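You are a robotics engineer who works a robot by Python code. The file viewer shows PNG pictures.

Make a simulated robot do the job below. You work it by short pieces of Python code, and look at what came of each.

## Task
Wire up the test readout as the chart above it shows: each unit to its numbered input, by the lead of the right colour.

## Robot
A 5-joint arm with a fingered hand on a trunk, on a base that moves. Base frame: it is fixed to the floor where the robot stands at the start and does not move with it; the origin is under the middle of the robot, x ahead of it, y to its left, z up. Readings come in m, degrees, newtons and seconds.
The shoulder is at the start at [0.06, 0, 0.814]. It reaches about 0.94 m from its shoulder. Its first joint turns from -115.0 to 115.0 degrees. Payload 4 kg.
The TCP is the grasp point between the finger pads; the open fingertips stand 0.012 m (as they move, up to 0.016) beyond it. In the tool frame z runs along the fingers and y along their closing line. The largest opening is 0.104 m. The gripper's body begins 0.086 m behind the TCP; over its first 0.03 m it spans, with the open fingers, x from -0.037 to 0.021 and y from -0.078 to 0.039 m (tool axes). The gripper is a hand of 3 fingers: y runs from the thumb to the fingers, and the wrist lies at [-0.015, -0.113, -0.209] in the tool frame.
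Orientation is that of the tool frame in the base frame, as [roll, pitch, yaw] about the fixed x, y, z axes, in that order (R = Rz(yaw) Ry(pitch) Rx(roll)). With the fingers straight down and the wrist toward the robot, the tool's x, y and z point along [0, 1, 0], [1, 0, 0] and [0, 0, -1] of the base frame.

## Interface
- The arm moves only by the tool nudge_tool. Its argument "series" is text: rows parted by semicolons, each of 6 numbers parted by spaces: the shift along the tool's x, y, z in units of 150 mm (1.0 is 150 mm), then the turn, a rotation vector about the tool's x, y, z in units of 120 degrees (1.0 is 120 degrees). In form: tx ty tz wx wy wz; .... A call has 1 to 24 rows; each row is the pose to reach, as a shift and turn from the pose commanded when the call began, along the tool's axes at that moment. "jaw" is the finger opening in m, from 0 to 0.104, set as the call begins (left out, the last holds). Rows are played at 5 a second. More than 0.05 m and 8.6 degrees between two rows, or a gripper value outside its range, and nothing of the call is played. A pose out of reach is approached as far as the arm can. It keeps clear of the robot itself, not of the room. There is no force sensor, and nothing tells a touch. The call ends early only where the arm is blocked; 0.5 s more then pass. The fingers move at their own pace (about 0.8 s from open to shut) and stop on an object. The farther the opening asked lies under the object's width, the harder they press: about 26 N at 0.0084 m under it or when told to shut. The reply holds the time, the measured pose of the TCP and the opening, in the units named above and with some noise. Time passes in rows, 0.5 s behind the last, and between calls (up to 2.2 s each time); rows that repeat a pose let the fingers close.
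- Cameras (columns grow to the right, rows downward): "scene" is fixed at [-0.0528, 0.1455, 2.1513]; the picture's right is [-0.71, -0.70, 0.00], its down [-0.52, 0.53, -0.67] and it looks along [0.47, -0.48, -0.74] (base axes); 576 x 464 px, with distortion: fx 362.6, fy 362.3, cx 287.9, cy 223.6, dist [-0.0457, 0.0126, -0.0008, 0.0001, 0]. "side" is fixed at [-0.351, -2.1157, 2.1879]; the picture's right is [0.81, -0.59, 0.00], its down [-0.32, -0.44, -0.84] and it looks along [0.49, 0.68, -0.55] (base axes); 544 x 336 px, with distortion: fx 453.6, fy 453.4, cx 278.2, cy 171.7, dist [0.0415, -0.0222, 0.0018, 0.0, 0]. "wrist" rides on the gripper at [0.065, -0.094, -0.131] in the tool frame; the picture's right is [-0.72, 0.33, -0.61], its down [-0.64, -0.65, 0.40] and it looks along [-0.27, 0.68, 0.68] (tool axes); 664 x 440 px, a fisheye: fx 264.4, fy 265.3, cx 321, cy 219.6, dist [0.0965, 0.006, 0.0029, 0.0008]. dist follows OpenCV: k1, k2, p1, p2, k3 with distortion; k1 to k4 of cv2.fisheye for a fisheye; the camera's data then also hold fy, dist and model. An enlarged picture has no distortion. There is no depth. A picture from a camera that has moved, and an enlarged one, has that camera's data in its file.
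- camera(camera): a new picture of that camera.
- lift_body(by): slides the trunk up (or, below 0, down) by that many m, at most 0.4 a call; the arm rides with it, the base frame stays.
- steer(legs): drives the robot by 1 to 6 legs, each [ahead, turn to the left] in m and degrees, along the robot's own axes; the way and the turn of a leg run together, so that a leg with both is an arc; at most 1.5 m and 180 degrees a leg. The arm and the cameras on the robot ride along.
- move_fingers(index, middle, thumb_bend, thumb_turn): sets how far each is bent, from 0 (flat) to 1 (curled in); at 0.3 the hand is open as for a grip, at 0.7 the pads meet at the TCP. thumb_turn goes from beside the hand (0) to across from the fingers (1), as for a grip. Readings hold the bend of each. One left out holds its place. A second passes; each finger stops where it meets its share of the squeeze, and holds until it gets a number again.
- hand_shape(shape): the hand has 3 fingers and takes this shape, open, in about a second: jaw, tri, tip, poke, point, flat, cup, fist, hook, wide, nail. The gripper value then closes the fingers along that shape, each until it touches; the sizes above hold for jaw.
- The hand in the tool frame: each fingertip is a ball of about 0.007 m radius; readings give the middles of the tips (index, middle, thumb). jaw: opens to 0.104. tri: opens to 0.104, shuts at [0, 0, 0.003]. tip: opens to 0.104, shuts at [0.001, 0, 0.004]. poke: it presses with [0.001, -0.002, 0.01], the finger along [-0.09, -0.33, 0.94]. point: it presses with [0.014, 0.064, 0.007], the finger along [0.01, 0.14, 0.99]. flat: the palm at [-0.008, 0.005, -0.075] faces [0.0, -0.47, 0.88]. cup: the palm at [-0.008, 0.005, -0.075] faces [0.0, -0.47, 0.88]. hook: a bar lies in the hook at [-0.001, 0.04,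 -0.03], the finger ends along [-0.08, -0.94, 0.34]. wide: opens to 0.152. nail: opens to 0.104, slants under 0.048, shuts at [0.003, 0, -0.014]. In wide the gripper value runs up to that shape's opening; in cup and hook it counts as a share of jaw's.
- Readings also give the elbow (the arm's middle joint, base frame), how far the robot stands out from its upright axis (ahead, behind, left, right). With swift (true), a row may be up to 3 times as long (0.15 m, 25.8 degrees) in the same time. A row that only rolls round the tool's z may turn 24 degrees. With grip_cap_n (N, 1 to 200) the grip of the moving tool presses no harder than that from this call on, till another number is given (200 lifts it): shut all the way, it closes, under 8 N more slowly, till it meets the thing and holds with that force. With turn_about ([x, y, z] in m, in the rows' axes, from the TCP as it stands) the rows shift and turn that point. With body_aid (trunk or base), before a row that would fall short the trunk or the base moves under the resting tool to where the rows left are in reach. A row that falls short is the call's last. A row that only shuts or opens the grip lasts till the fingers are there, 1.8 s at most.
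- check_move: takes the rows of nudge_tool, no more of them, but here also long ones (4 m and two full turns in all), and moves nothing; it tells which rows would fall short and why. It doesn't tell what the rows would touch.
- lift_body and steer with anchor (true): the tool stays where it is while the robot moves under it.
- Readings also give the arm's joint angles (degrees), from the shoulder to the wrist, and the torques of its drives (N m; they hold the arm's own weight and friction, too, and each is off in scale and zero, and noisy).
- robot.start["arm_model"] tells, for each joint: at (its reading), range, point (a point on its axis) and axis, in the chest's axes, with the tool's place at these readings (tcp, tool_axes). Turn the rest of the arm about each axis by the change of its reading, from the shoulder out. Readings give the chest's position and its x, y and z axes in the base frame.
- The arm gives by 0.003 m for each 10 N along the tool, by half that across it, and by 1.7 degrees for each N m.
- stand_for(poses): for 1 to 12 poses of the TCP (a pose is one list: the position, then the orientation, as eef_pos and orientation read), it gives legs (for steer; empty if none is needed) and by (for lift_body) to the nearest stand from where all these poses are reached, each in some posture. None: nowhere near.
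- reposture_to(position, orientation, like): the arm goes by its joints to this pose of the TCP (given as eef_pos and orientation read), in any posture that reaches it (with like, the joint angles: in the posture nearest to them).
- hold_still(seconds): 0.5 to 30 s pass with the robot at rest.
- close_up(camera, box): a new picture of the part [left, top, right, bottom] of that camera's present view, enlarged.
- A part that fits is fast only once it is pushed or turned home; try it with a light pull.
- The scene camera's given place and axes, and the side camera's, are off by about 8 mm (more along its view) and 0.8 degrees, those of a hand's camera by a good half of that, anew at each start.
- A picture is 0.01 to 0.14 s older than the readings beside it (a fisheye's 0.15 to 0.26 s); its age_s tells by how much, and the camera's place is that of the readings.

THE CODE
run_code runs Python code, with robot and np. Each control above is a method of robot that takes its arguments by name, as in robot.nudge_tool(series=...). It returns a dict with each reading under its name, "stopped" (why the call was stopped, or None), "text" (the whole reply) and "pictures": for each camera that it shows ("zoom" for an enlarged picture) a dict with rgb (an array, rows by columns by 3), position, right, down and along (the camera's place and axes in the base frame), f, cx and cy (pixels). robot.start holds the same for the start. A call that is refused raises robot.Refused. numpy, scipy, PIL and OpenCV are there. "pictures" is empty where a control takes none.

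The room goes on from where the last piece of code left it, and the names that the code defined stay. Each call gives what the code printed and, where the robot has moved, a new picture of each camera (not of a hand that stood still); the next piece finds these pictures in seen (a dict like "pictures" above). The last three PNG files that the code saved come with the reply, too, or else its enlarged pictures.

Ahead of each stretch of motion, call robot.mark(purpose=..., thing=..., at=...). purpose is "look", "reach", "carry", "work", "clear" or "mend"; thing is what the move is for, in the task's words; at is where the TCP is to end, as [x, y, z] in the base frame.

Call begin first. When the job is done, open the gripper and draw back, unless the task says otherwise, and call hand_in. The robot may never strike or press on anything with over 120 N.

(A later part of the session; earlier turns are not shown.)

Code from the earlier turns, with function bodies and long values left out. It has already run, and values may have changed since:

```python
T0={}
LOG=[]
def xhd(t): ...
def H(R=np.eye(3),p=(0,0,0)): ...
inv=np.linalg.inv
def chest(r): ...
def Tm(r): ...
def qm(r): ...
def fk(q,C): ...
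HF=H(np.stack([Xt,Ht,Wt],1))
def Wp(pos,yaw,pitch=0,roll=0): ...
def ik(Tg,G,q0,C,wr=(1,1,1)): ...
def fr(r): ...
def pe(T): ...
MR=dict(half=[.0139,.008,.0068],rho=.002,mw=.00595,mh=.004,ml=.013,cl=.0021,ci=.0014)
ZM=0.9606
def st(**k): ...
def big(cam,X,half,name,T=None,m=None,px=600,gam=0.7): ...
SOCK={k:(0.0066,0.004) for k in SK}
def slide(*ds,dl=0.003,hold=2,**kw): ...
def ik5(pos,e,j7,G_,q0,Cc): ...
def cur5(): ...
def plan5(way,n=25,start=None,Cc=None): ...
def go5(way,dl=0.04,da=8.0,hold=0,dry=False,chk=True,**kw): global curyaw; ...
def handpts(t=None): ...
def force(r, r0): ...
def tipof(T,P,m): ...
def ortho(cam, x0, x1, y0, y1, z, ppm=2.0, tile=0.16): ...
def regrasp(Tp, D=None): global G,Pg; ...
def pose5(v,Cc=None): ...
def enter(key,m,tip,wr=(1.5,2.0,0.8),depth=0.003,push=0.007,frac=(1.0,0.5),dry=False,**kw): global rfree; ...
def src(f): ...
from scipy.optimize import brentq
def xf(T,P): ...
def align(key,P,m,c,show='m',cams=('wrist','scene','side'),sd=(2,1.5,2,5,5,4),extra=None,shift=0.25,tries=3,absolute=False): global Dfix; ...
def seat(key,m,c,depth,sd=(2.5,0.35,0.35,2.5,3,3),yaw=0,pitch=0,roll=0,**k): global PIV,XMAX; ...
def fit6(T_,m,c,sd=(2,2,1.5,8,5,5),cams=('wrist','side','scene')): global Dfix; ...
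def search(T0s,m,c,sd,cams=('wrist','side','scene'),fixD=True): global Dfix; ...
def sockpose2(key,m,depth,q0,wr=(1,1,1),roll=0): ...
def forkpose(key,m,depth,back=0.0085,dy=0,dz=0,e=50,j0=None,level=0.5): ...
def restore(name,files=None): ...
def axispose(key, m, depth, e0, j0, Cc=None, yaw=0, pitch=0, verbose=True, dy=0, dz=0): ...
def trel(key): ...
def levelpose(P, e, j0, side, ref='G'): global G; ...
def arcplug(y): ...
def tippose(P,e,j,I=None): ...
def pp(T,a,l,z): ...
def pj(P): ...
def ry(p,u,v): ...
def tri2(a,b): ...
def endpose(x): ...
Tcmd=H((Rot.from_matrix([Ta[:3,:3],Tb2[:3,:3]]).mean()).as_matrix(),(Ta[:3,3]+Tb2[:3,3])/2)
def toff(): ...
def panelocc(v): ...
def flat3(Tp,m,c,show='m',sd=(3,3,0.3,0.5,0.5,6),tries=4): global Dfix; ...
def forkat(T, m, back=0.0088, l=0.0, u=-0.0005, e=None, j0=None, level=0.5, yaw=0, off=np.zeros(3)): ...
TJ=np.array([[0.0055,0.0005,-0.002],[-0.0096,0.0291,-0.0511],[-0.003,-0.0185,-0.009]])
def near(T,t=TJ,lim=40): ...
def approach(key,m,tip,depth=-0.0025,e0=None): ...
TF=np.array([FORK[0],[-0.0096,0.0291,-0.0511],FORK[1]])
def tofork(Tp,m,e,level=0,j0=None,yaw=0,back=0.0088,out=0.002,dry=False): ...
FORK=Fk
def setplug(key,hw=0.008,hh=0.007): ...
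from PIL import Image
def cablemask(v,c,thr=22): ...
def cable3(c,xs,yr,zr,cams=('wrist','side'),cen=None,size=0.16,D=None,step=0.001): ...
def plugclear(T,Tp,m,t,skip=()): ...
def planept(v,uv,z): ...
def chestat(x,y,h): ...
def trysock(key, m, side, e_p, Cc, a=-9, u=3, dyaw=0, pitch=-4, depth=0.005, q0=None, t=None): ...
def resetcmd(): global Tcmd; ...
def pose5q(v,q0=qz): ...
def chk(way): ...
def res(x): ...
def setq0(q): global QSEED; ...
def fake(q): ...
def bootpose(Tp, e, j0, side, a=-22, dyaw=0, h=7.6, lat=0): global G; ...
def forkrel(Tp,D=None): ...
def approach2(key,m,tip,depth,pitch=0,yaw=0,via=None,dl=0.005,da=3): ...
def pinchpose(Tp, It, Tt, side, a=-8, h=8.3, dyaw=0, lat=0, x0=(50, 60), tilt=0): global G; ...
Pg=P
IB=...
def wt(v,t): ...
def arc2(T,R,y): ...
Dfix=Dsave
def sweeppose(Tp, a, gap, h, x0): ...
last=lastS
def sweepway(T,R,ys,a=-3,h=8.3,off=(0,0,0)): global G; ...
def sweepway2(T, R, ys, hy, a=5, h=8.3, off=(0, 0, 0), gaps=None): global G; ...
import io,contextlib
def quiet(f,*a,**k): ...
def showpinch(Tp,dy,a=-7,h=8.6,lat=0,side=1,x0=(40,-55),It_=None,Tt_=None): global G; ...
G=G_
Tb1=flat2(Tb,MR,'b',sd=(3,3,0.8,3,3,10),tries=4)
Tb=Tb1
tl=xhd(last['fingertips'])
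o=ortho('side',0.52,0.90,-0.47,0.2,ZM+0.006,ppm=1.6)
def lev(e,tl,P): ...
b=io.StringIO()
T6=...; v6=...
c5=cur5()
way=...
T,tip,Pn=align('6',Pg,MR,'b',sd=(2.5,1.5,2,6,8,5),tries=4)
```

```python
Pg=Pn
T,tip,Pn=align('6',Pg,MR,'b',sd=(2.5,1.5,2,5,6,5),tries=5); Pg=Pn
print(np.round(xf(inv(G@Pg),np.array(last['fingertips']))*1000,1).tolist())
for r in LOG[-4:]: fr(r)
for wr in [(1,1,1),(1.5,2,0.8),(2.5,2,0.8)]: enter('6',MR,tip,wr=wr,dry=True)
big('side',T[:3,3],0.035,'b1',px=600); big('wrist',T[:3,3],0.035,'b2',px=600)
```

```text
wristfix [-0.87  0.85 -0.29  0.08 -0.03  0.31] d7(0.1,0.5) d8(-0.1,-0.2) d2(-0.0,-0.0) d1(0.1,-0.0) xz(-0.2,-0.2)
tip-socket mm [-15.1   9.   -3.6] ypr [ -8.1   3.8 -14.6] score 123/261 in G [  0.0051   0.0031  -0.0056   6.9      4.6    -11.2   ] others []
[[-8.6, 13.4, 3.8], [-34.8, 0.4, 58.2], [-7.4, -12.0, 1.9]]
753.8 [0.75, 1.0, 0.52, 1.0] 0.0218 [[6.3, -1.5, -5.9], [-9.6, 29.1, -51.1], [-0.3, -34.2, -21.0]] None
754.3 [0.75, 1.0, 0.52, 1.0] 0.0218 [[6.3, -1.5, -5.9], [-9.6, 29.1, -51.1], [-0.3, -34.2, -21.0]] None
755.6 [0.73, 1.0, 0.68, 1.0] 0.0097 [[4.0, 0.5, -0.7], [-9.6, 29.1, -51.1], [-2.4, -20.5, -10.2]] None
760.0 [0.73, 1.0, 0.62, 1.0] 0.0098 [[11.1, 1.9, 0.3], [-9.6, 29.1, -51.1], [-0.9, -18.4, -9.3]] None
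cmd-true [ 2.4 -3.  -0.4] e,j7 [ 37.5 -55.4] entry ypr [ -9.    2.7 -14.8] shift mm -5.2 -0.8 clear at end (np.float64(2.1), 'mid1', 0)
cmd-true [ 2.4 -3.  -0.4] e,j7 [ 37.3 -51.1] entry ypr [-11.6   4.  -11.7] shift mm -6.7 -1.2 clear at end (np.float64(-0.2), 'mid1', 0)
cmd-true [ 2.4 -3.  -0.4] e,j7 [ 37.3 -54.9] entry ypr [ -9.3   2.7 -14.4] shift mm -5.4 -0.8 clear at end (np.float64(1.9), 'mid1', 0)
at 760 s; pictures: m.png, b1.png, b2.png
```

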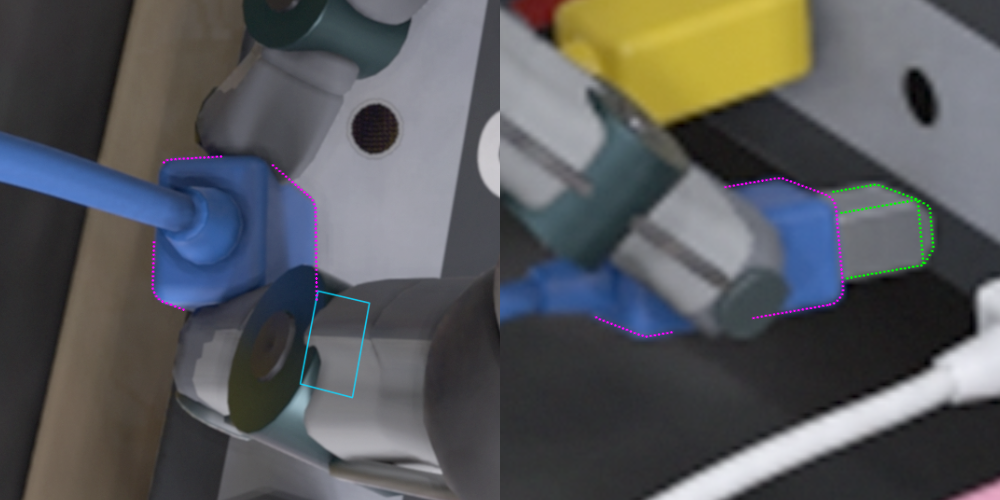

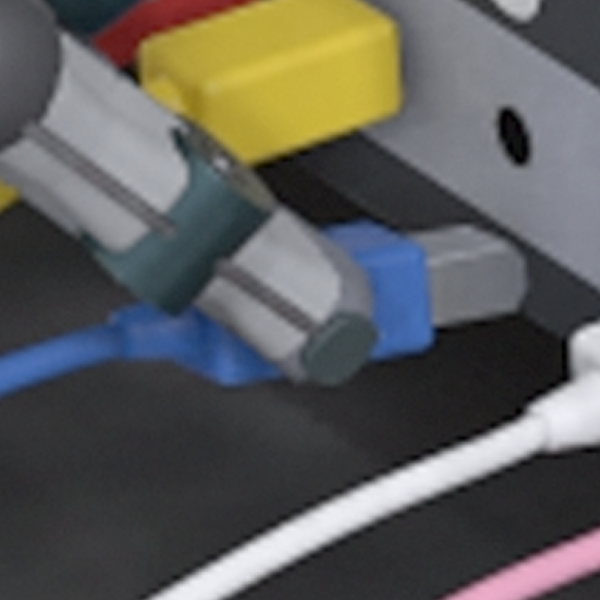

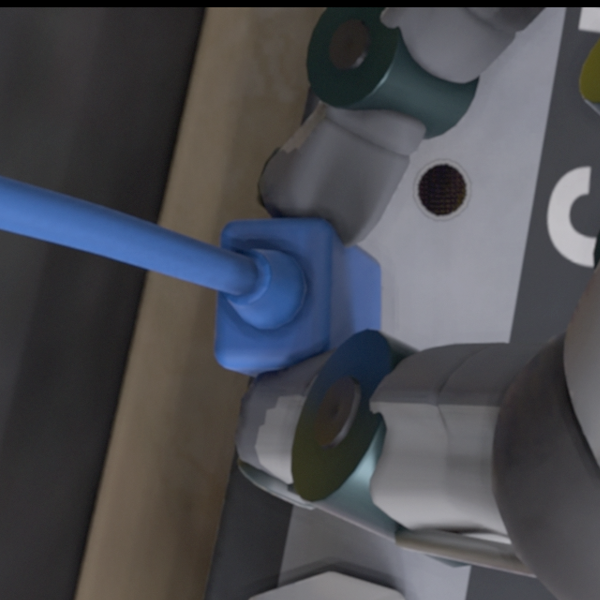

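```python
tl=xhd(last['fingertips']); print('w in plug',np.round((inv(G@Pg)@HF)[:3,2],3), SOCK['6'])
def entrypose(key,m,j,depth,pitch=0,e0=38,dy=0,dz=0):
    Gt=G@Pg@H(p=[m['half'][0]+m['ml'],0,0]); P=T0[key]+[depth,dy,dz]; Cc=chest(last)
    def f(e): q,_=ik5(P,e,j,Gt,qm(last),Cc); return fk(q,Cc)
    e=brentq(lambda e:pe(f(e)@Gt)[4]-pitch,e0-30,e0+30,xtol=0.05); T=f(e); return np.r_[(T@G)[:3,3],e,j],T
for pitch in [0,-4]:
  for j in [-55,-50,-46,-42,-38]:
    v,T_=entrypose('6',MR,j,0.003,pitch); print(j,'e %.1f'%v[3],pe(T_@G@Pg)[3:],near(T_,tl,10))
```

```text
w in plug [ 0.756  0.452 -0.473] (0.0066, 0.004)
-55 e 34.3 [ -9.   -0.  -13.3] {'plug7': (9.8, 'thumbtip')}
-50 e 32.4 [-12.   -0.   -8.7] {}
-46 e 30.6 [-14.3  -0.   -4.9] {}
-42 e 28.7 [-16.4  -0.   -0.9] {}
-38 e 26.5 [-18.5  -0.    3.3] {}
-55 e 30.0 [ -9.1  -4.  -11.6] {'plug7': (9.8, 'thumbtip')}
-50 e 28.0 [-12.1  -4.   -6.7] {}
-46 e 26.1 [-14.3  -4.   -2.7] {}
-42 e 24.1 [-16.5  -4.    1.5] {}
-38 e 21.8 [-18.6  -4.    5.8] {}
at 760 s; pictures: none, as the robot has not moved
```

```python
off=tipof(Tcmd,Pg,MR)-T0['6']-tip; print(off)
v,T_=entrypose('6',MR,-46,-0.003+off[0]*0.8,-2,e0=28,dy=off[1]*0.7,dz=off[2])
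print(v,pe(T_@G@Pg))
robot.mark(purpose="carry",thing="blue lead, right plug to input 6",at=list(np.round(T_[:3,3],4)))
quiet(go5,[v+[-0.004,0,0,0.5,-0.5],v],dl=0.004,da=3,chk=False,hold=1); fr(last)
T,tip,Pn=align('6',Pg,MR,'b',sd=(2.5,1.5,2,5,6,5),tries=4)
```

```text
[ 0.0024 -0.003  -0.0004]
[  0.8586  -0.1718   1.0335  28.4026 -46.    ] [  0.8653  -0.1702   1.0289 -14.4     -2.      -3.8   ]
t 761.9 meas-cmd mm [-0.9  2.2  0.5] deg [-0.41 -0.06  0.28] q [-76.1  41.8 101.3 -24.7 -46.3] tau [ -0.27 -18.68  -6.39  -0.91   0.07] chest z 1.2142
761.9 [0.73, 1.0, 0.62, 1.0] 0.0098 [[11.1, 1.9, 0.3], [-9.6, 29.1, -51.1], [-1.3, -18.9, -10.2]] None
wristfix [-2.21  0.77 -0.81  0.11 -0.05 -0.01] d8(-0.2,-0.1) d3(0.1,0.0) d2(-0.0,0.1) SPEED1(0.0,0.1) d1(0.0,-0.1) xz(-0.2,-0.2)
tip-socket mm [-3.3  1.4 -0.6] ypr [-13.9  -1.4  -1.2] score 107/287 in G [ 0.0056  0.0039 -0.0055  6.9     5.4    -8.3   ] others []
at 762 s; pictures: scene, wrist, side, m.png
```

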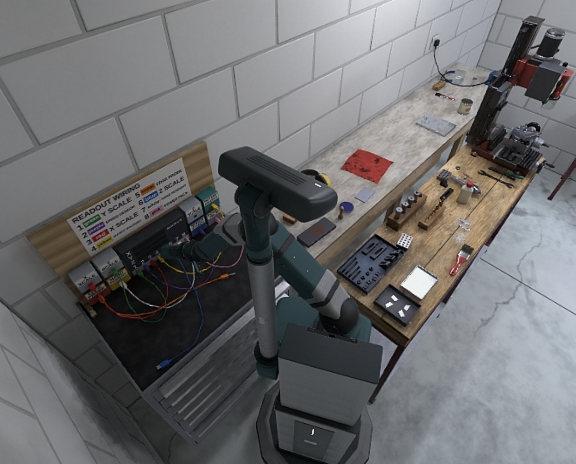

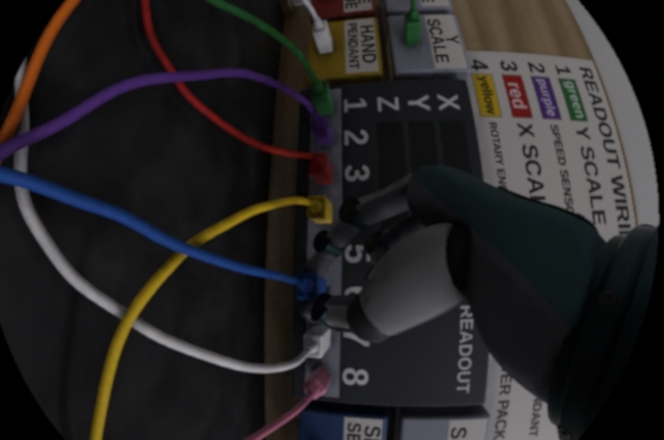

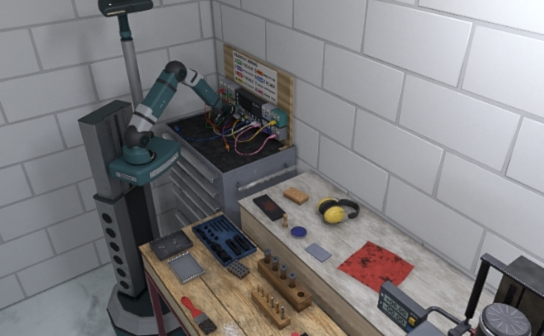

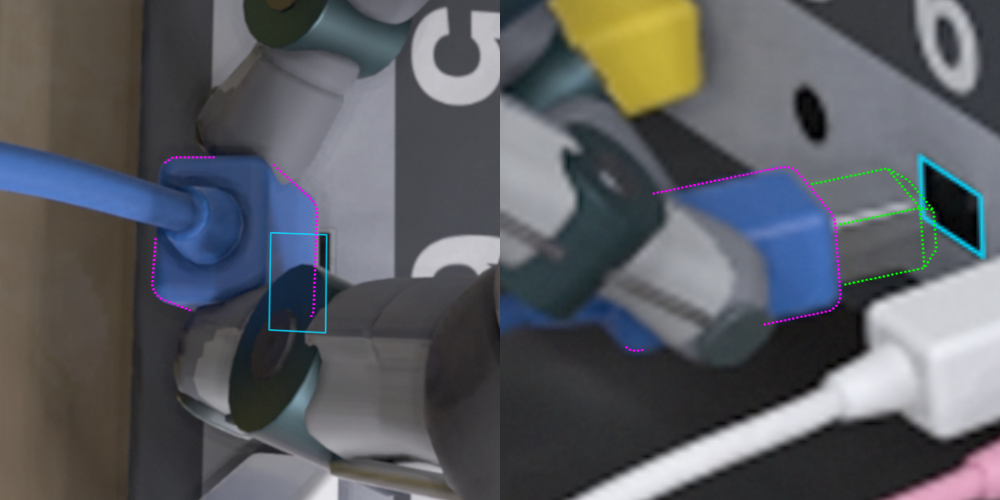

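```python
Pg=Pn; rfree=last
robot.mark(purpose="work",thing="blue lead into input 6",at=list(np.round(Tcmd[:3,3]+[0.02,-0.009,0],4)))
slide([0.001,-0.0019,0.0007],[0.0058,0,0],dl=0.002,hold=1); fr(last); print('F',force(last,rfree))
T,tip,Pn=align('6',Pg,MR,'b',sd=(2.5,1.5,2,5,6,5),tries=4)
```

```text
t 763.3 meas-cmd mm [-2.8  2.  -0.3] deg [-0.46 -0.    0.11] q [-75.8  42.4 100.  -23.9 -46.5] tau [  0.15 -19.12  -7.12  -1.13   0.04] chest z 1.2142
763.3 [0.73, 1.0, 0.62, 1.0] 0.0098 [[11.1, 1.9, 0.3], [-9.6, 29.1, -51.1], [-1.1, -18.1, -8.5]] None
F [-1.5  0.2 -0.1]
wristfix [-3.57  0.34 -1.12  0.17 -0.03  0.09] d8(-0.1,0.0) d3(0.2,-0.0) d2(-0.0,0.0) d1(-0.0,-0.0) xz(-0.2,-0.1)
tip-socket mm [ 2.2 -0.5 -0.1] ypr [-14.1  -1.7  -4.8] score 105/268 in G [  0.0074   0.0054  -0.005    6.8      5.     -11.8   ] others []
at 763 s; pictures: scene, wrist, side, m.png
```

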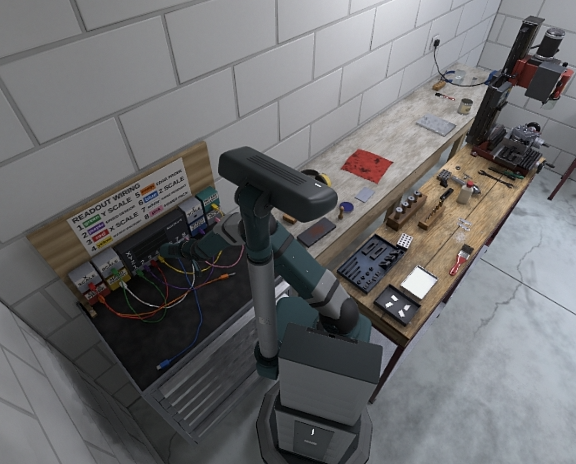

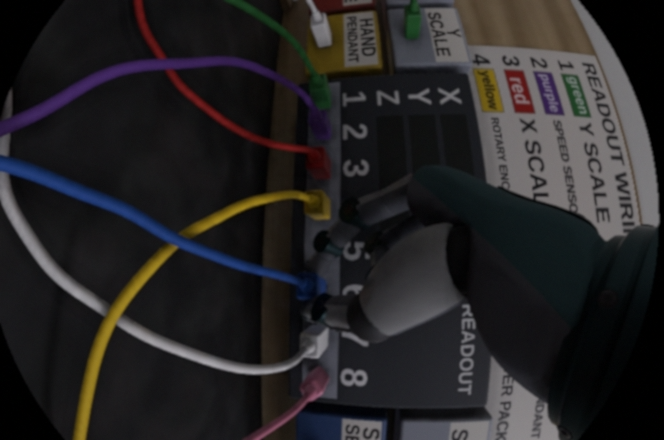

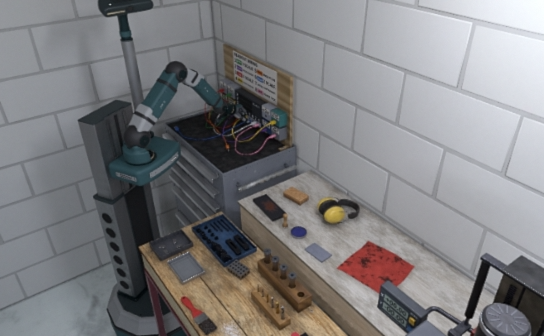

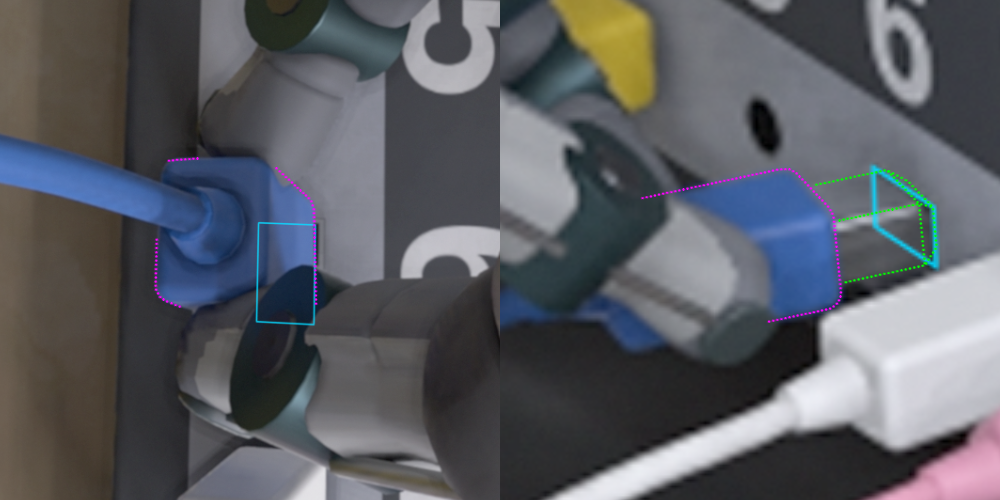

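```python
slide([0.003,-0.0005,0.0002],[0.003,-0.0045,0.0005],dl=0.0018,hold=1); fr(last); print('F',force(last,rfree))
T,tip,P_=seat('6',MR,'b',0.004,yaw=-8,roll=-2,sd=(2.5,0.5,0.4,5,3,3),cams=('wrist','side','scene'),tries=4); trel('6')
```

```text
t 764.7 meas-cmd mm [-4.6  5.1  1.3] deg [-0.56  0.12 -0.12] q [-75.5  42.5  99.2 -23.1 -46.6] tau [  2.08 -19.25  -7.94  -1.47  -0.08] chest z 1.2146
764.7 [0.73, 1.0, 0.62, 1.0] 0.0095 [[10.8, 1.9, -0.6], [-9.6, 29.1, -51.1], [-1.1, -18.1, -8.5]] None
F [-4.9  2.3  0.4]
wristfix [-1.83  0.29  0.35  0.09 -0.06  0.08] d8(-0.0,0.0) d3(0.1,-0.0) d2(-0.0,0.1) d1(0.0,-0.0) xz(-0.2,-0.2)
tip-socket mm [ 5.8 -0.6 -0.3] ypr [-10.9   2.2  -2.6] score 78/204 in G [ 0.0046  0.0045 -0.0068  9.8     9.2    -9.1   ] others []
 tips in plug frame [[-8.3, 11.9, 4.5], [-38.5, 2.9, 56.6], [-7.4, -12.6, 2.7]] (np.float64(8.6), 'mid1', 0)
tips rel. socket [[-26.4, 18.0, 5.0], [-55.2, 16.7, 58.5], [-30.1, -6.3, 4.2]]
at 765 s; pictures: scene, wrist, side, m.png
```

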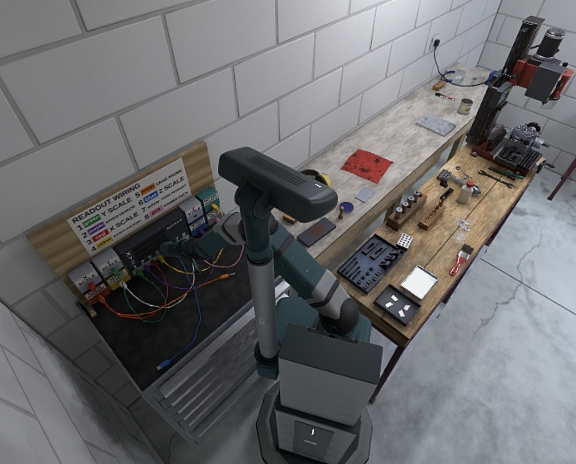

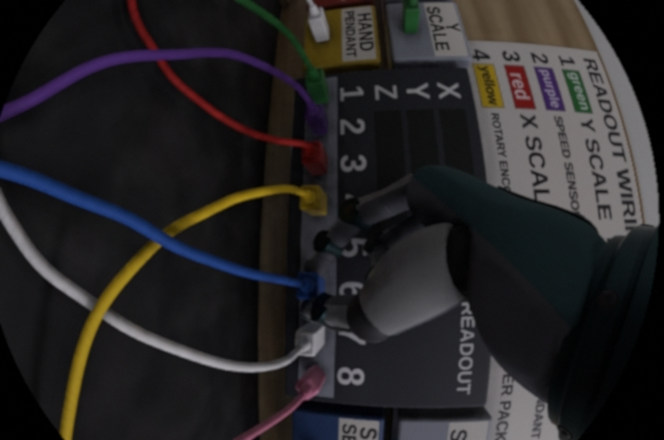

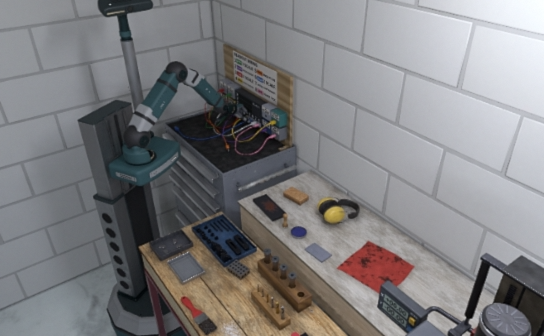

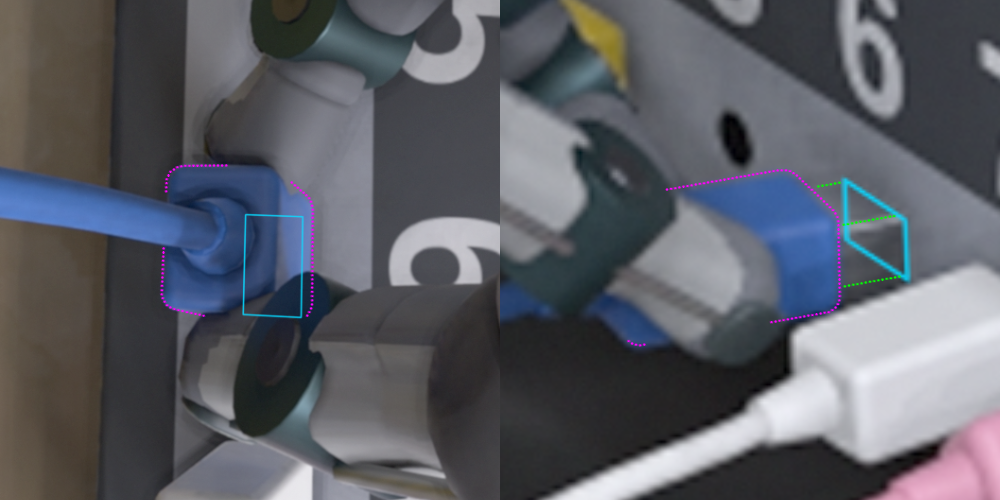

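```python
slide([0.0012,-0.0055,-0.0003],[0.002,-0.002,-0.0003],dl=0.002,hold=1); fr(last); print('F',force(last,rfree))
T,tip,P_=seat('6',MR,'b',0.007,yaw=-4,roll=-1,sd=(2.5,0.5,0.4,5,3,3),cams=('wrist','side','scene'),tries=4); trel('6')
```

```text
t 766.4 meas-cmd mm [-6.   9.1  1. ] deg [-0.59  0.3  -0.44] q [-75.1  42.9  98.7 -22.7 -46.5] tau [  5.59 -19.71  -8.62  -1.68  -0.23] chest z 1.2135
766.4 [0.72, 1.0, 0.69, 1.0] 0.0094 [[10.2, 3.8, 0.8], [-9.6, 29.1, -51.1], [-0.3, -16.5, -7.5]] None
F [-7.3  6.8  0.3]
wristfix [-1.07  1.14 -0.39  0.19 -0.03  0.02] d8(-0.1,-0.1) d3(0.1,-0.0) SPEED1(0.0,0.1) d2(-0.0,0.1) d1(0.1,-0.1) xz(-0.1,-0.1)
tip-socket mm [ 7.9 -0.6 -0.5] ypr [-3.6  0.5  0.9] score 77/211 in G [ 0.0041  0.0036 -0.006  17.8     8.1    -4.6   ] others []
 tips in plug frame [[-4.0, 15.5, 4.1], [-34.7, 11.9, 56.8], [-7.5, -8.5, 2.9]] (np.float64(6.6), 'mid1', 0)
tips rel. socket [[-22.0, 16.7, 4.2], [-52.4, 14.2, 57.0], [-27.0, -7.0, 2.6]]
at 766 s; pictures: scene, wrist, side, m.png
```

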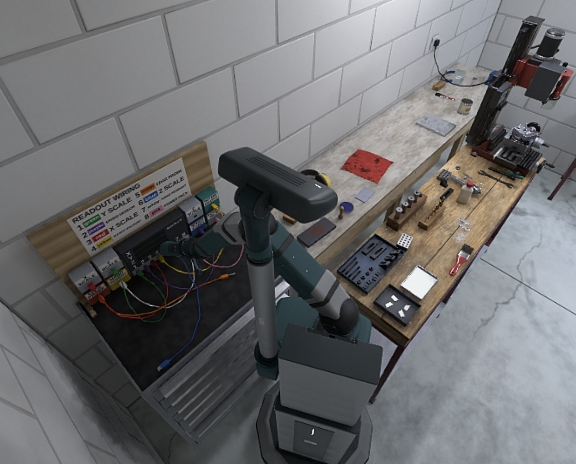

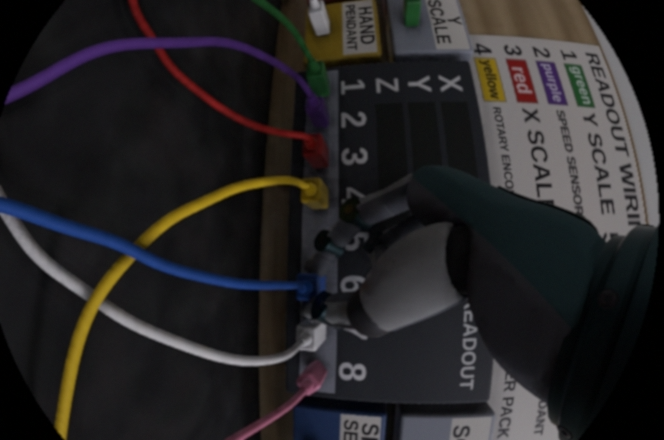

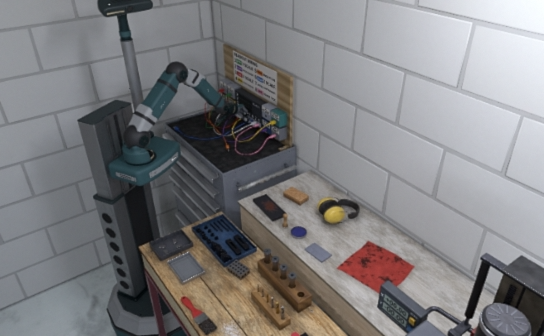

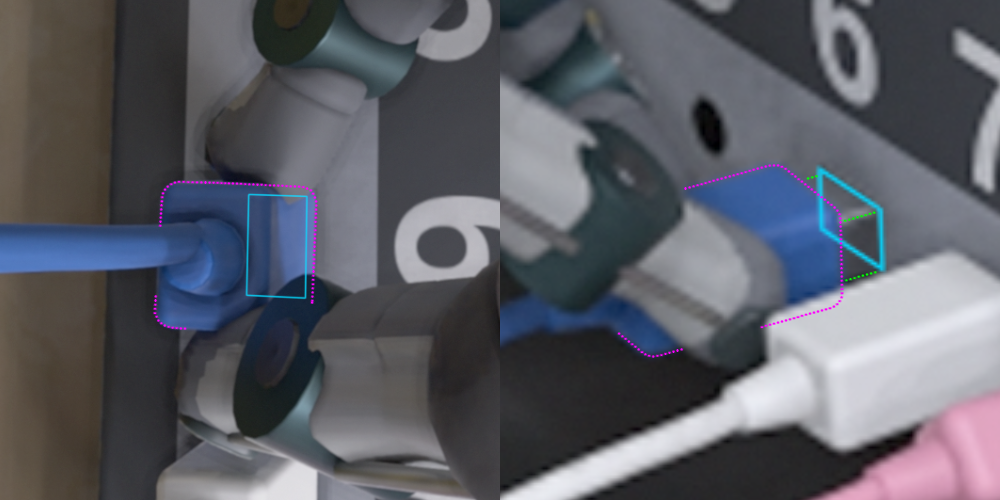

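```python
slide([0.005,-0.0008,0],dl=0.002,hold=1); fr(last); print('F',force(last,rfree))
T,tip,P_=seat('6',MR,'b',0.010,yaw=-2,roll=0,sd=(2.5,0.5,0.4,4,3,3),cams=('wrist','side','scene'),tries=4); trel('6')
```

```text
t 767.3 meas-cmd mm [-8.7  7.9  1.3] deg [-0.71  0.3  -0.71] q [-75.   43.2  98.  -22.2 -46.6] tau [  7.4  -20.91 -10.44  -2.48  -0.4 ] chest z 1.2149
767.3 [0.72, 1.0, 0.68, 1.0] 0.0095 [[10.2, 3.8, 0.8], [-9.6, 29.1, -51.1], [1.0, -17.3, -7.8]] None
F [-12.    8.4  -0.5]
wristfix [-2.06  0.57 -0.82  0.06 -0.06 -0.18] 5(1.1,-0.3) d8(-0.2,0.0) d3(0.1,0.1) SPEED1(-0.0,0.1) d2(-0.1,0.1) d1(-0.1,-0.1) xz(-0.1,-0.0)
tip-socket mm [ 8.7 -0.3 -0.2] ypr [-6.  -0.2 -1.4] score 68/185 in G [ 0.0023  0.0071 -0.0062 15.9     7.3    -6.9   ] others [(67, [8.9, -0.7, -0.5], [-6.5, 0.2, 0.5])]
 tips in plug frame [[-3.7, 11.2, 4.6], [-33.7, 4.8, 57.4], [-7.4, -12.8, 1.4]] (np.float64(4.2), 'mid1', 0)
tips rel. socket [[-20.6, 14.2, 4.0], [-51.1, 12.1, 56.9], [-26.8, -9.4, 1.3]]
at 767 s; pictures: scene, wrist, side, m.png
```

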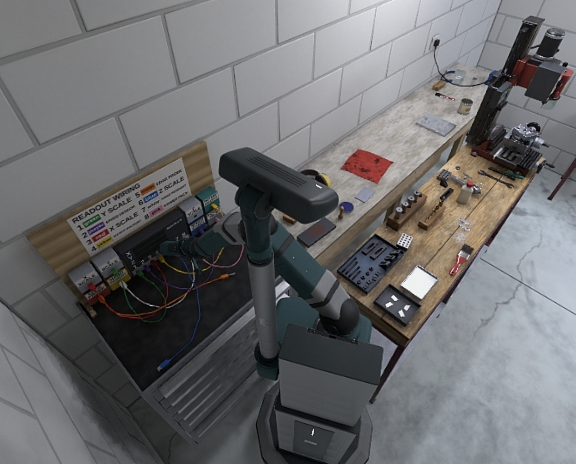

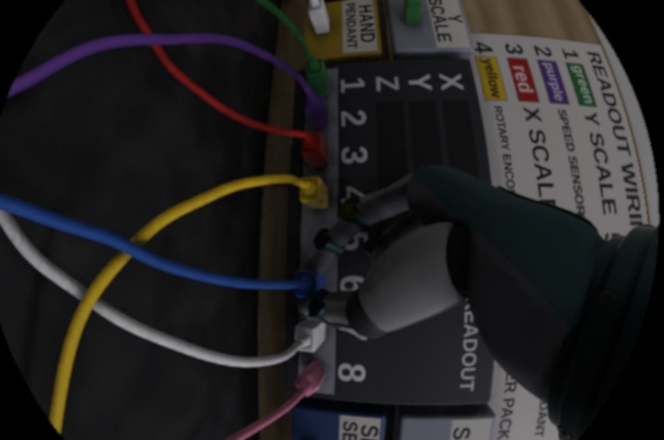

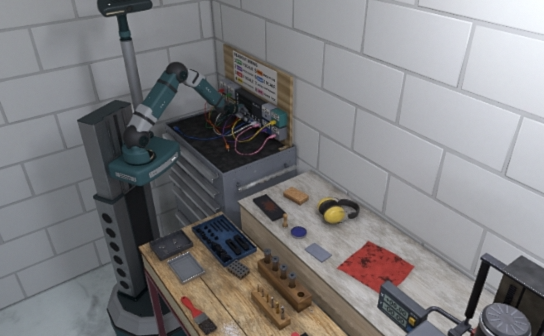

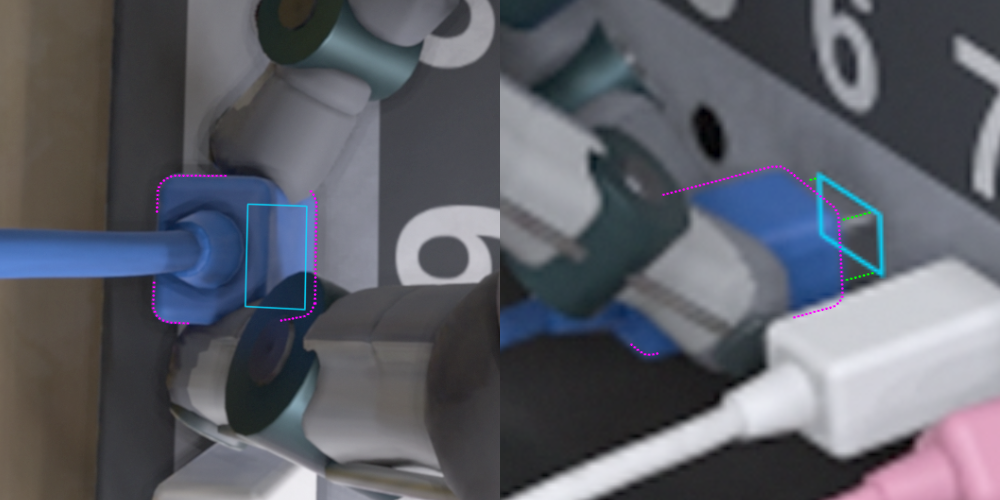

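```python
Tp=Wp(T0['6']+[0.0087-0.0269,0.0008,0],-3,0,0)
c5=cur5(); print(c5,toff())
Topen=np.array([[0.006,0.0032,0.0045],TJ[1],[-0.001,-0.0215,-0.012]])
for e in [30,36,42,48,54]:
  for yaw in [0]:
    print('e',e,'yaw',yaw)
    vf=forkat(Tp,MR,back=0.0095,u=0,e=e,j0=-60,level=0.1,yaw=yaw,off=np.zeros(3))
    print('  closed pushed',near(H(p=[0.006,0,0])@pose5(vf),TF,15),'open',near(pose5(vf),Topen,15))
cy=cable3('y',np.arange(0.80,0.851,0.0125),(-0.16,-0.09),(0.97,1.04)); cw=cable3('w',np.arange(0.80,0.851,0.0125),(-0.24,-0.17),(0.97,1.04))
```

```text
[  0.8796  -0.187    1.0343  28.5082 -46.8155] [-0.0106  0.0084  0.0004]
e 30 yaw 0
fork tips in plug frame [[-23.9, 7.6, 0.1], [-22.9, -7.6, -0.1]] j7 -62
  closed pushed {'plug4': (10.5, 'idx1'), 'plug7': (10.8, 'thumbtip'), 'boot7': (13.1, 'thumbtip'), 'boot4': (11.6, 'idx1')} open {'plug4': (12.7, 'idx2'), 'plug7': (11.9, 'thumbtip'), 'boot7': (6.9, 'thumbtip'), 'boot4': (10.8, 'idx1')}
e 36 yaw 0
fork tips in plug frame [[-23.9, 7.6, -0.1], [-22.9, -7.6, 0.1]] j7 -62
  closed pushed {'plug4': (8.7, 'idx1'), 'plug7': (10.8, 'thumbtip'), 'boot7': (13.1, 'thumbtip'), 'boot4': (10.7, 'idx1')} open {'plug4': (10.6, 'idx1'), 'plug7': (11.9, 'thumbtip'), 'boot7': (6.9, 'thumbtip'), 'boot4': (9.3, 'idx1')}
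e 42 yaw 0
fork tips in plug frame [[-23.9, 7.6, -0.2], [-22.9, -7.6, 0.2]] j7 -62
  closed pushed {'plug4': (6.9, 'idx1'), 'plug7': (10.8, 'thumbtip'), 'boot7': (13.2, 'thumbtip'), 'boot4': (9.7, 'idx1')} open {'plug4': (8.5, 'idx1'), 'plug7': (11.8, 'thumbtip'), 'boot7': (6.9, 'thumbtip'), 'boot4': (7.9, 'idx1')}
e 48 yaw 0
fork tips in plug frame [[-24.0, 7.6, -0.4], [-22.8, -7.6, 0.4]] j7 -62
  closed pushed {'plug4': (5.0, 'idx1'), 'plug7': (10.8, 'thumbtip'), 'boot7': (13.4, 'thumbtip'), 'boot4': (8.6, 'idx1')} open {'plug4': (6.5, 'idx1'), 'plug7': (11.6, 'thumbtip'), 'boot7': (6.8, 'thumbtip'), 'boot4': (6.4, 'idx1')}
e 54 yaw 0
fork tips in plug frame [[-24.0, 7.6, -0.6], [-22.8, -7.6, 0.6]] j7 -62
  closed pushed {'panel': (14.1, 'mid1'), 'plug4': (3.2, 'idx1'), 'plug7': (10.8, 'thumbtip'), 'boot7': (13.5, 'thumbtip'), 'boot4': (7.5, 'idx1')} open {'plug4': (4.4, 'idx1'), 'plug7': (11.3, 'thumbtip'), 'boot7': (6.8, 'thumbtip'), 'boot4': (5.1, 'idx1')}
Traceback (most recent call last):
  File "code387", line 7, in cable3
    v=view(cm,cen,size)
  File "code28", line 6, in view
    b=curcam(cam); bf=fixcam(b,cam,b); p=zoomat(cam,X,size,bf,name)
                                         ~~~~~~^^^^^^^^^^^^^^^^^^^^
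  File "code22", line 14, in zoomat
    b=base or curcam(cam); uv=proj(b,X)[0]; dist=np.linalg.norm(np.array(X)-b['position'])
                              ~~~~^^^^^
  File "code8", line 5, in proj
    X=np.atleast_2d(X)-np.array(p['position'])
      ~~~~~~~~~~~~~~~~^~~~~~~~~~~~~~~~~~~~~~~~
TypeError: unsupported operand type(s) for -: 'NoneType' and 'float'
at 767 s; pictures: none, as the robot has not moved
```

```python
slide([-0.0075,0.0048,0],dl=0.003,hold=0); print('F',force(last,rfree))
st(index=0.66,thumb_bend=0.60)
T,tip,P_=seat('6',MR,'b',0.0087,yaw=-2,roll=0,sd=(2.5,0.5,0.4,4,3,3),cams=('wrist','side','scene'),tries=4); trel('6'); print(toff())
```

```text
t 768.2 meas-cmd mm [-2.   4.6  2.5] deg [-0.61  0.18 -0.48] q [-75.2  42.7  98.8 -22.9 -46.5] tau [  1.3  -18.82  -6.82  -1.19   0.06] chest z 1.215
F [-2.4  1.5  0.4]
769.4 [0.66, 1.0, 0.63, 1.0] 0.0209 [[10.3, 8.3, 9.9], [-9.6, 29.1, -51.1], [-0.7, -19.2, -9.8]] None
    [ -0.89 -18.77  -6.54  -0.98   0.1 ]
wristfix [-2.6  -0.55 -0.33  0.06 -0.06 -0.06] d8(-0.1,-0.1) d3(0.1,0.0) SPEED1(0.0,0.1) d2(-0.0,0.1) d1(0.0,-0.1) xz(-0.1,-0.2)
tip-socket mm [ 8.6 -0.3 -0.3] ypr [-5.8 -0.2 -0.7] score 97/221 in G [ 0.0027  0.0089 -0.0075 16.      7.4    -6.4   ] others []
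 tips in plug frame [[3.0, 15.8, 3.8], [-34.8, 3.5, 58.3], [-9.4, -17.5, 3.3]] (np.float64(3.5), 'idxtip', 0)
tips rel. socket [[-13.5, 17.9, 3.2], [-52.6, 10.2, 57.7], [-29.3, -14.0, 3.1]]
[-0.0044  0.0018  0.0012]
at 769 s; pictures: scene, wrist, side, m.png
```

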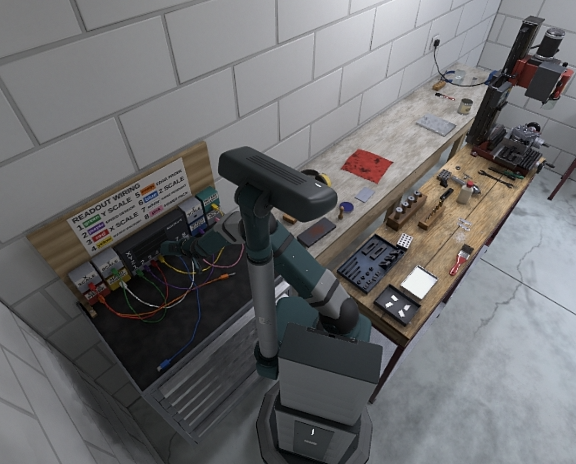

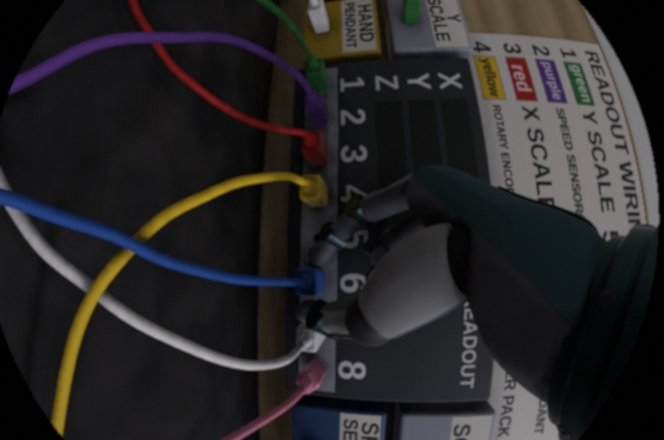

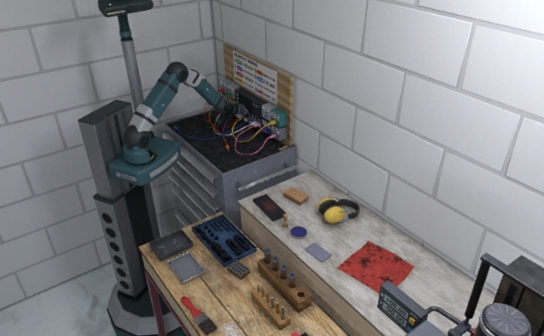

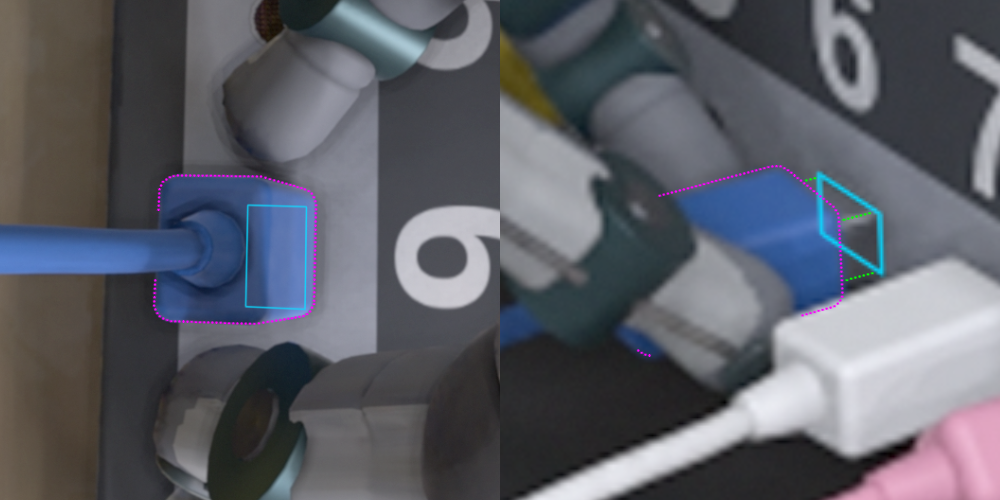

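```python
Tp=T.copy(); off=np.array([-0.003,0.0015,0.0008])
vf=forkat(Tp,MR,back=0.010,l=-0.001,u=0.0,e=35,j0=-60,level=0.1,yaw=0,off=off); c5=cur5()
tl=xhd(last['fingertips'])
way=[c5+[-0.008,0.002,0,1,-2],(c5+vf)/2+[-0.004,0.004,0,0,0],vf]
for v in way: print(np.round(v,4),np.round(xf(inv(Tp),xf(pose5(v)@HF,tl)+off)[[0,2]]*1000,1).tolist(),near(H(p=off)@pose5(v),tl,10))
for k in IB: print(k,np.round(xf(inv(Tp),xf(pose5(vf)@HF,np.array(IB[k])/1000)+off)*1000,1).tolist())
```

```text
fork tips in plug frame [[-24.7, 6.6, 0.1], [-22.9, -8.5, -0.1]] j7 -62
[  0.8641  -0.1802   1.0343  29.4077 -48.5906] [[-4.0, 16.8, 2.4], [-15.6, -16.8, 3.0]] {'plug7': (4.5, 'thumbtip'), 'boot7': (6.6, 'thumbtip')}
[  0.8587  -0.1753   1.0317  31.7039 -54.2953] [[-11.5, 21.2, -2.6], [-20.9, -12.8, 1.3]] {'plug4': (9.4, 'idx2')}
[  0.8532  -0.1765   1.0291  35.     -62.    ] [[-19.0, 19.2, -8.3], [-25.5, -14.8, -0.1]] {'plug4': (8.7, 'idx2'), 'boot4': (7.2, 'idx1')}
0.6 [[-12.1, 23.0, -6.9]]
0.62 [[-13.2, 20.7, -6.8]]
0.64 [[-14.7, 18.2, -6.3]]
0.68 [[-17.7, 14.0, -5.1]]
0.7 [[-20.1, 11.7, -4.2]]
0.72 [[-22.3, 9.6, -3.0]]
0.74 [[-24.6, 7.4, -1.1]]
at 769 s; pictures: none, as the robot has not moved
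```

```python
FS=FORK.copy(); FORK=np.array([[0.0085,0.0002,-0.0035],[-0.0006,-0.0136,-0.006]])
vf=forkat(Tp,MR,back=0.0098,l=-0.001,u=0.0,e=35,j0=-55,level=0.1,yaw=-3,off=off); FORK=FS
way=[c5+[-0.008,0.002,0,1,-1],(c5+vf)/2+[-0.004,0.003,0,0,0],vf]
for v in way: print(np.round(v,4),np.round(xf(inv(Tp),xf(pose5(v)@HF,tl)+off)[[0,2]]*1000,1).tolist(),near(H(p=off)@pose5(v),tl,10))
robot.mark(purpose="work",thing="blue lead into input 6",at=list(np.round(pose5(vf)[:3,3]+[0.012,0,0],4)))
quiet(go5,way,dl=0.006,da=4,chk=False,grip_cap_n=18); st(index=0.75,thumb_bend=0.665)
T,tip,P_=seat('6',MR,'b',0.0087,yaw=-4,roll=0,sd=(2.5,0.5,0.4,4,3,3),cams=('wrist','side','scene'),tries=4); trel('6'); rfree=last
```

```text
fork tips in plug frame [[-24.2, 7.3, 1.0], [-23.0, -9.3, -1.0]] j7 -43
[  0.8641  -0.1802   1.0343  29.4077 -47.5906] [[-3.7, 16.8, 2.7], [-15.7, -16.7, 2.9]] {'plug7': (4.6, 'thumbtip'), 'boot7': (6.7, 'thumbtip')}
[  0.859   -0.1768   1.0317  31.7039 -44.7953] [[-8.8, 19.5, 0.3], [-21.5, -13.7, 0.3]] {}
[  0.8539  -0.1774   1.0291  35.     -43.    ] [[-13.6, 18.3, -2.8], [-26.8, -14.7, -2.1]] {}
t 770.7 meas-cmd mm [-1.6  1.5 -1.1] deg [-0.12 -0.07  0.34] q [-75.5  41.3  98.7 -15.  -43.3] tau [ -0.32 -19.49  -6.63  -0.8    0.14] chest z 1.215
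772.0 [0.72, 1.0, 0.67, 1.0] 0.006 [[4.8, 4.1, 2.3], [-9.6, 29.1, -51.1], [-1.3, -14.5, -6.5]] None
    [  2.05 -20.05  -8.53  -1.6    0.  ]
wristfix [-0.74 -0.3  -0.28  0.01  0.1  -0.2 ] d8(-0.3,0.0) d3(0.2,0.2) SPEED1(-0.2,0.1) d2(-0.0,0.1) d1(0.1,-0.0) Z1(0.3,-0.2) xz(-0.1,-0.3)
tip-socket mm [ 8.6  0.1 -0.3] ypr [-4.4 -0.4 -2.5] score 86/209 in G [ 0.0215  0.0111  0.0001 19.2     0.4    -8.6   ] others []
 tips in plug frame [[-17.5, 12.2, 1.5], [-45.3, 7.6, 55.3], [-24.2, -8.0, -2.0]] (np.float64(19.3), 'mid1', 0)
tips rel. socket [[-34.7, 15.7, 0.4], [-63.0, 15.5, 54.1], [-42.9, -4.0, -2.2]]
at 772 s; pictures: scene, wrist, side, m.png
```

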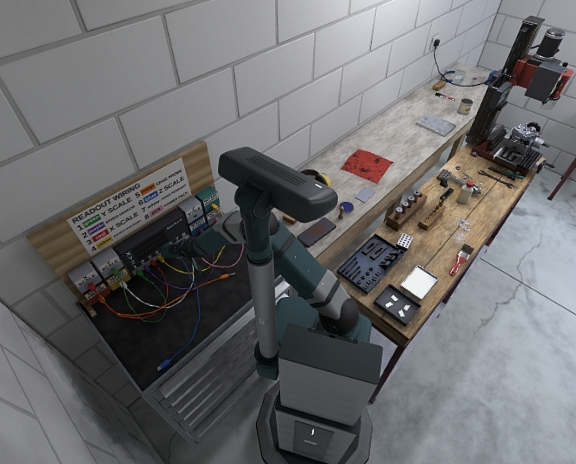

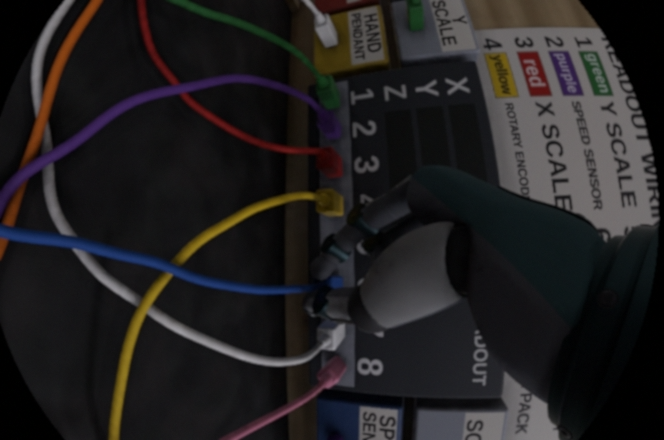

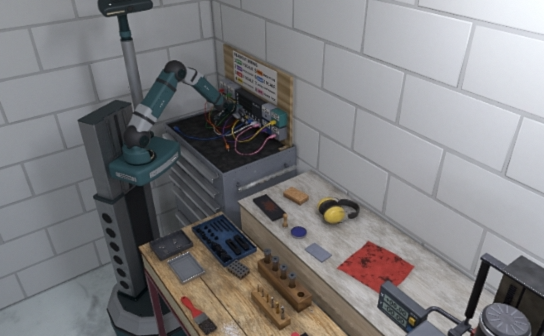

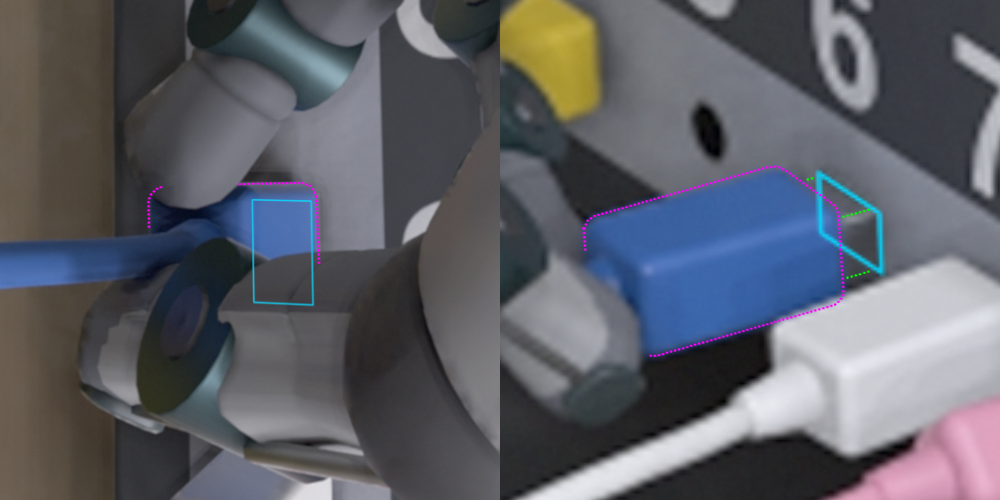

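```python
Tp=T.copy(); off=np.array([-0.002,0.0015,-0.0003])
vf=forkat(Tp,MR,back=0.0095,l=-0.0005,u=0.0005,e=35,j0=-57,level=0.1,yaw=-2,off=off); print(vf,cur5())
quiet(go5,[vf],dl=0.004,da=4,chk=False,hold=2); fr(last)
T,tip,P_=seat('6',MR,'b',0.0087,yaw=-4,roll=0,sd=(2.5,0.5,0.4,4,3,3),cams=('wrist','side','scene'),tries=4); trel('6'); print(force(last,rfree))
```

```text
fork tips in plug frame [[-23.8, 7.0, 1.1], [-22.9, -8.1, -0.2]] j7 -59
[  0.8525  -0.1769   1.0304  35.     -59.    ] [  0.8539  -0.1774   1.0291  35.0212 -43.0055]
t 774.2 meas-cmd mm [-1.7  3.5  0.8] deg [-0.03 -0.18  0.4 ] q [-76.6  41.2  99.9 -16.3 -59.1] tau [  1.35 -19.05  -5.79  -0.82   0.04] chest z 1.215
774.2 [0.72, 1.0, 0.66, 1.0] 0.0054 [[4.8, 3.8, 3.9], [-9.6, 29.1, -51.1], [-0.4, -13.3, -7.1]] None
wristfix [-0.8  -0.14 -0.04  0.14 -0.04  0.23] d7(0.2,0.5) d8(-0.2,-0.2) d2(-0.0,0.0) d1(0.1,-0.0) xz(-0.2,-0.2)
tip-socket mm [ 8.  -0.3 -0.1] ypr [-5.3  0.6 -1.9] score 99/256 in G [ 0.0226  0.0064 -0.0026  7.9     6.      3.6   ] others []
 tips in plug frame [[-19.0, 13.6, -1.4], [-53.2, 14.5, 50.5], [-23.7, -6.8, 0.6]] (np.float64(27.1), 'mid1', 0)
tips rel. socket [[-36.4, 17.4, -1.5], [-69.8, 23.2, 50.7], [-43.0, -2.3, 1.2]]
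[ 5.7  0.5 -0.4]
at 774 s; pictures: scene, wrist, side, m.png
```

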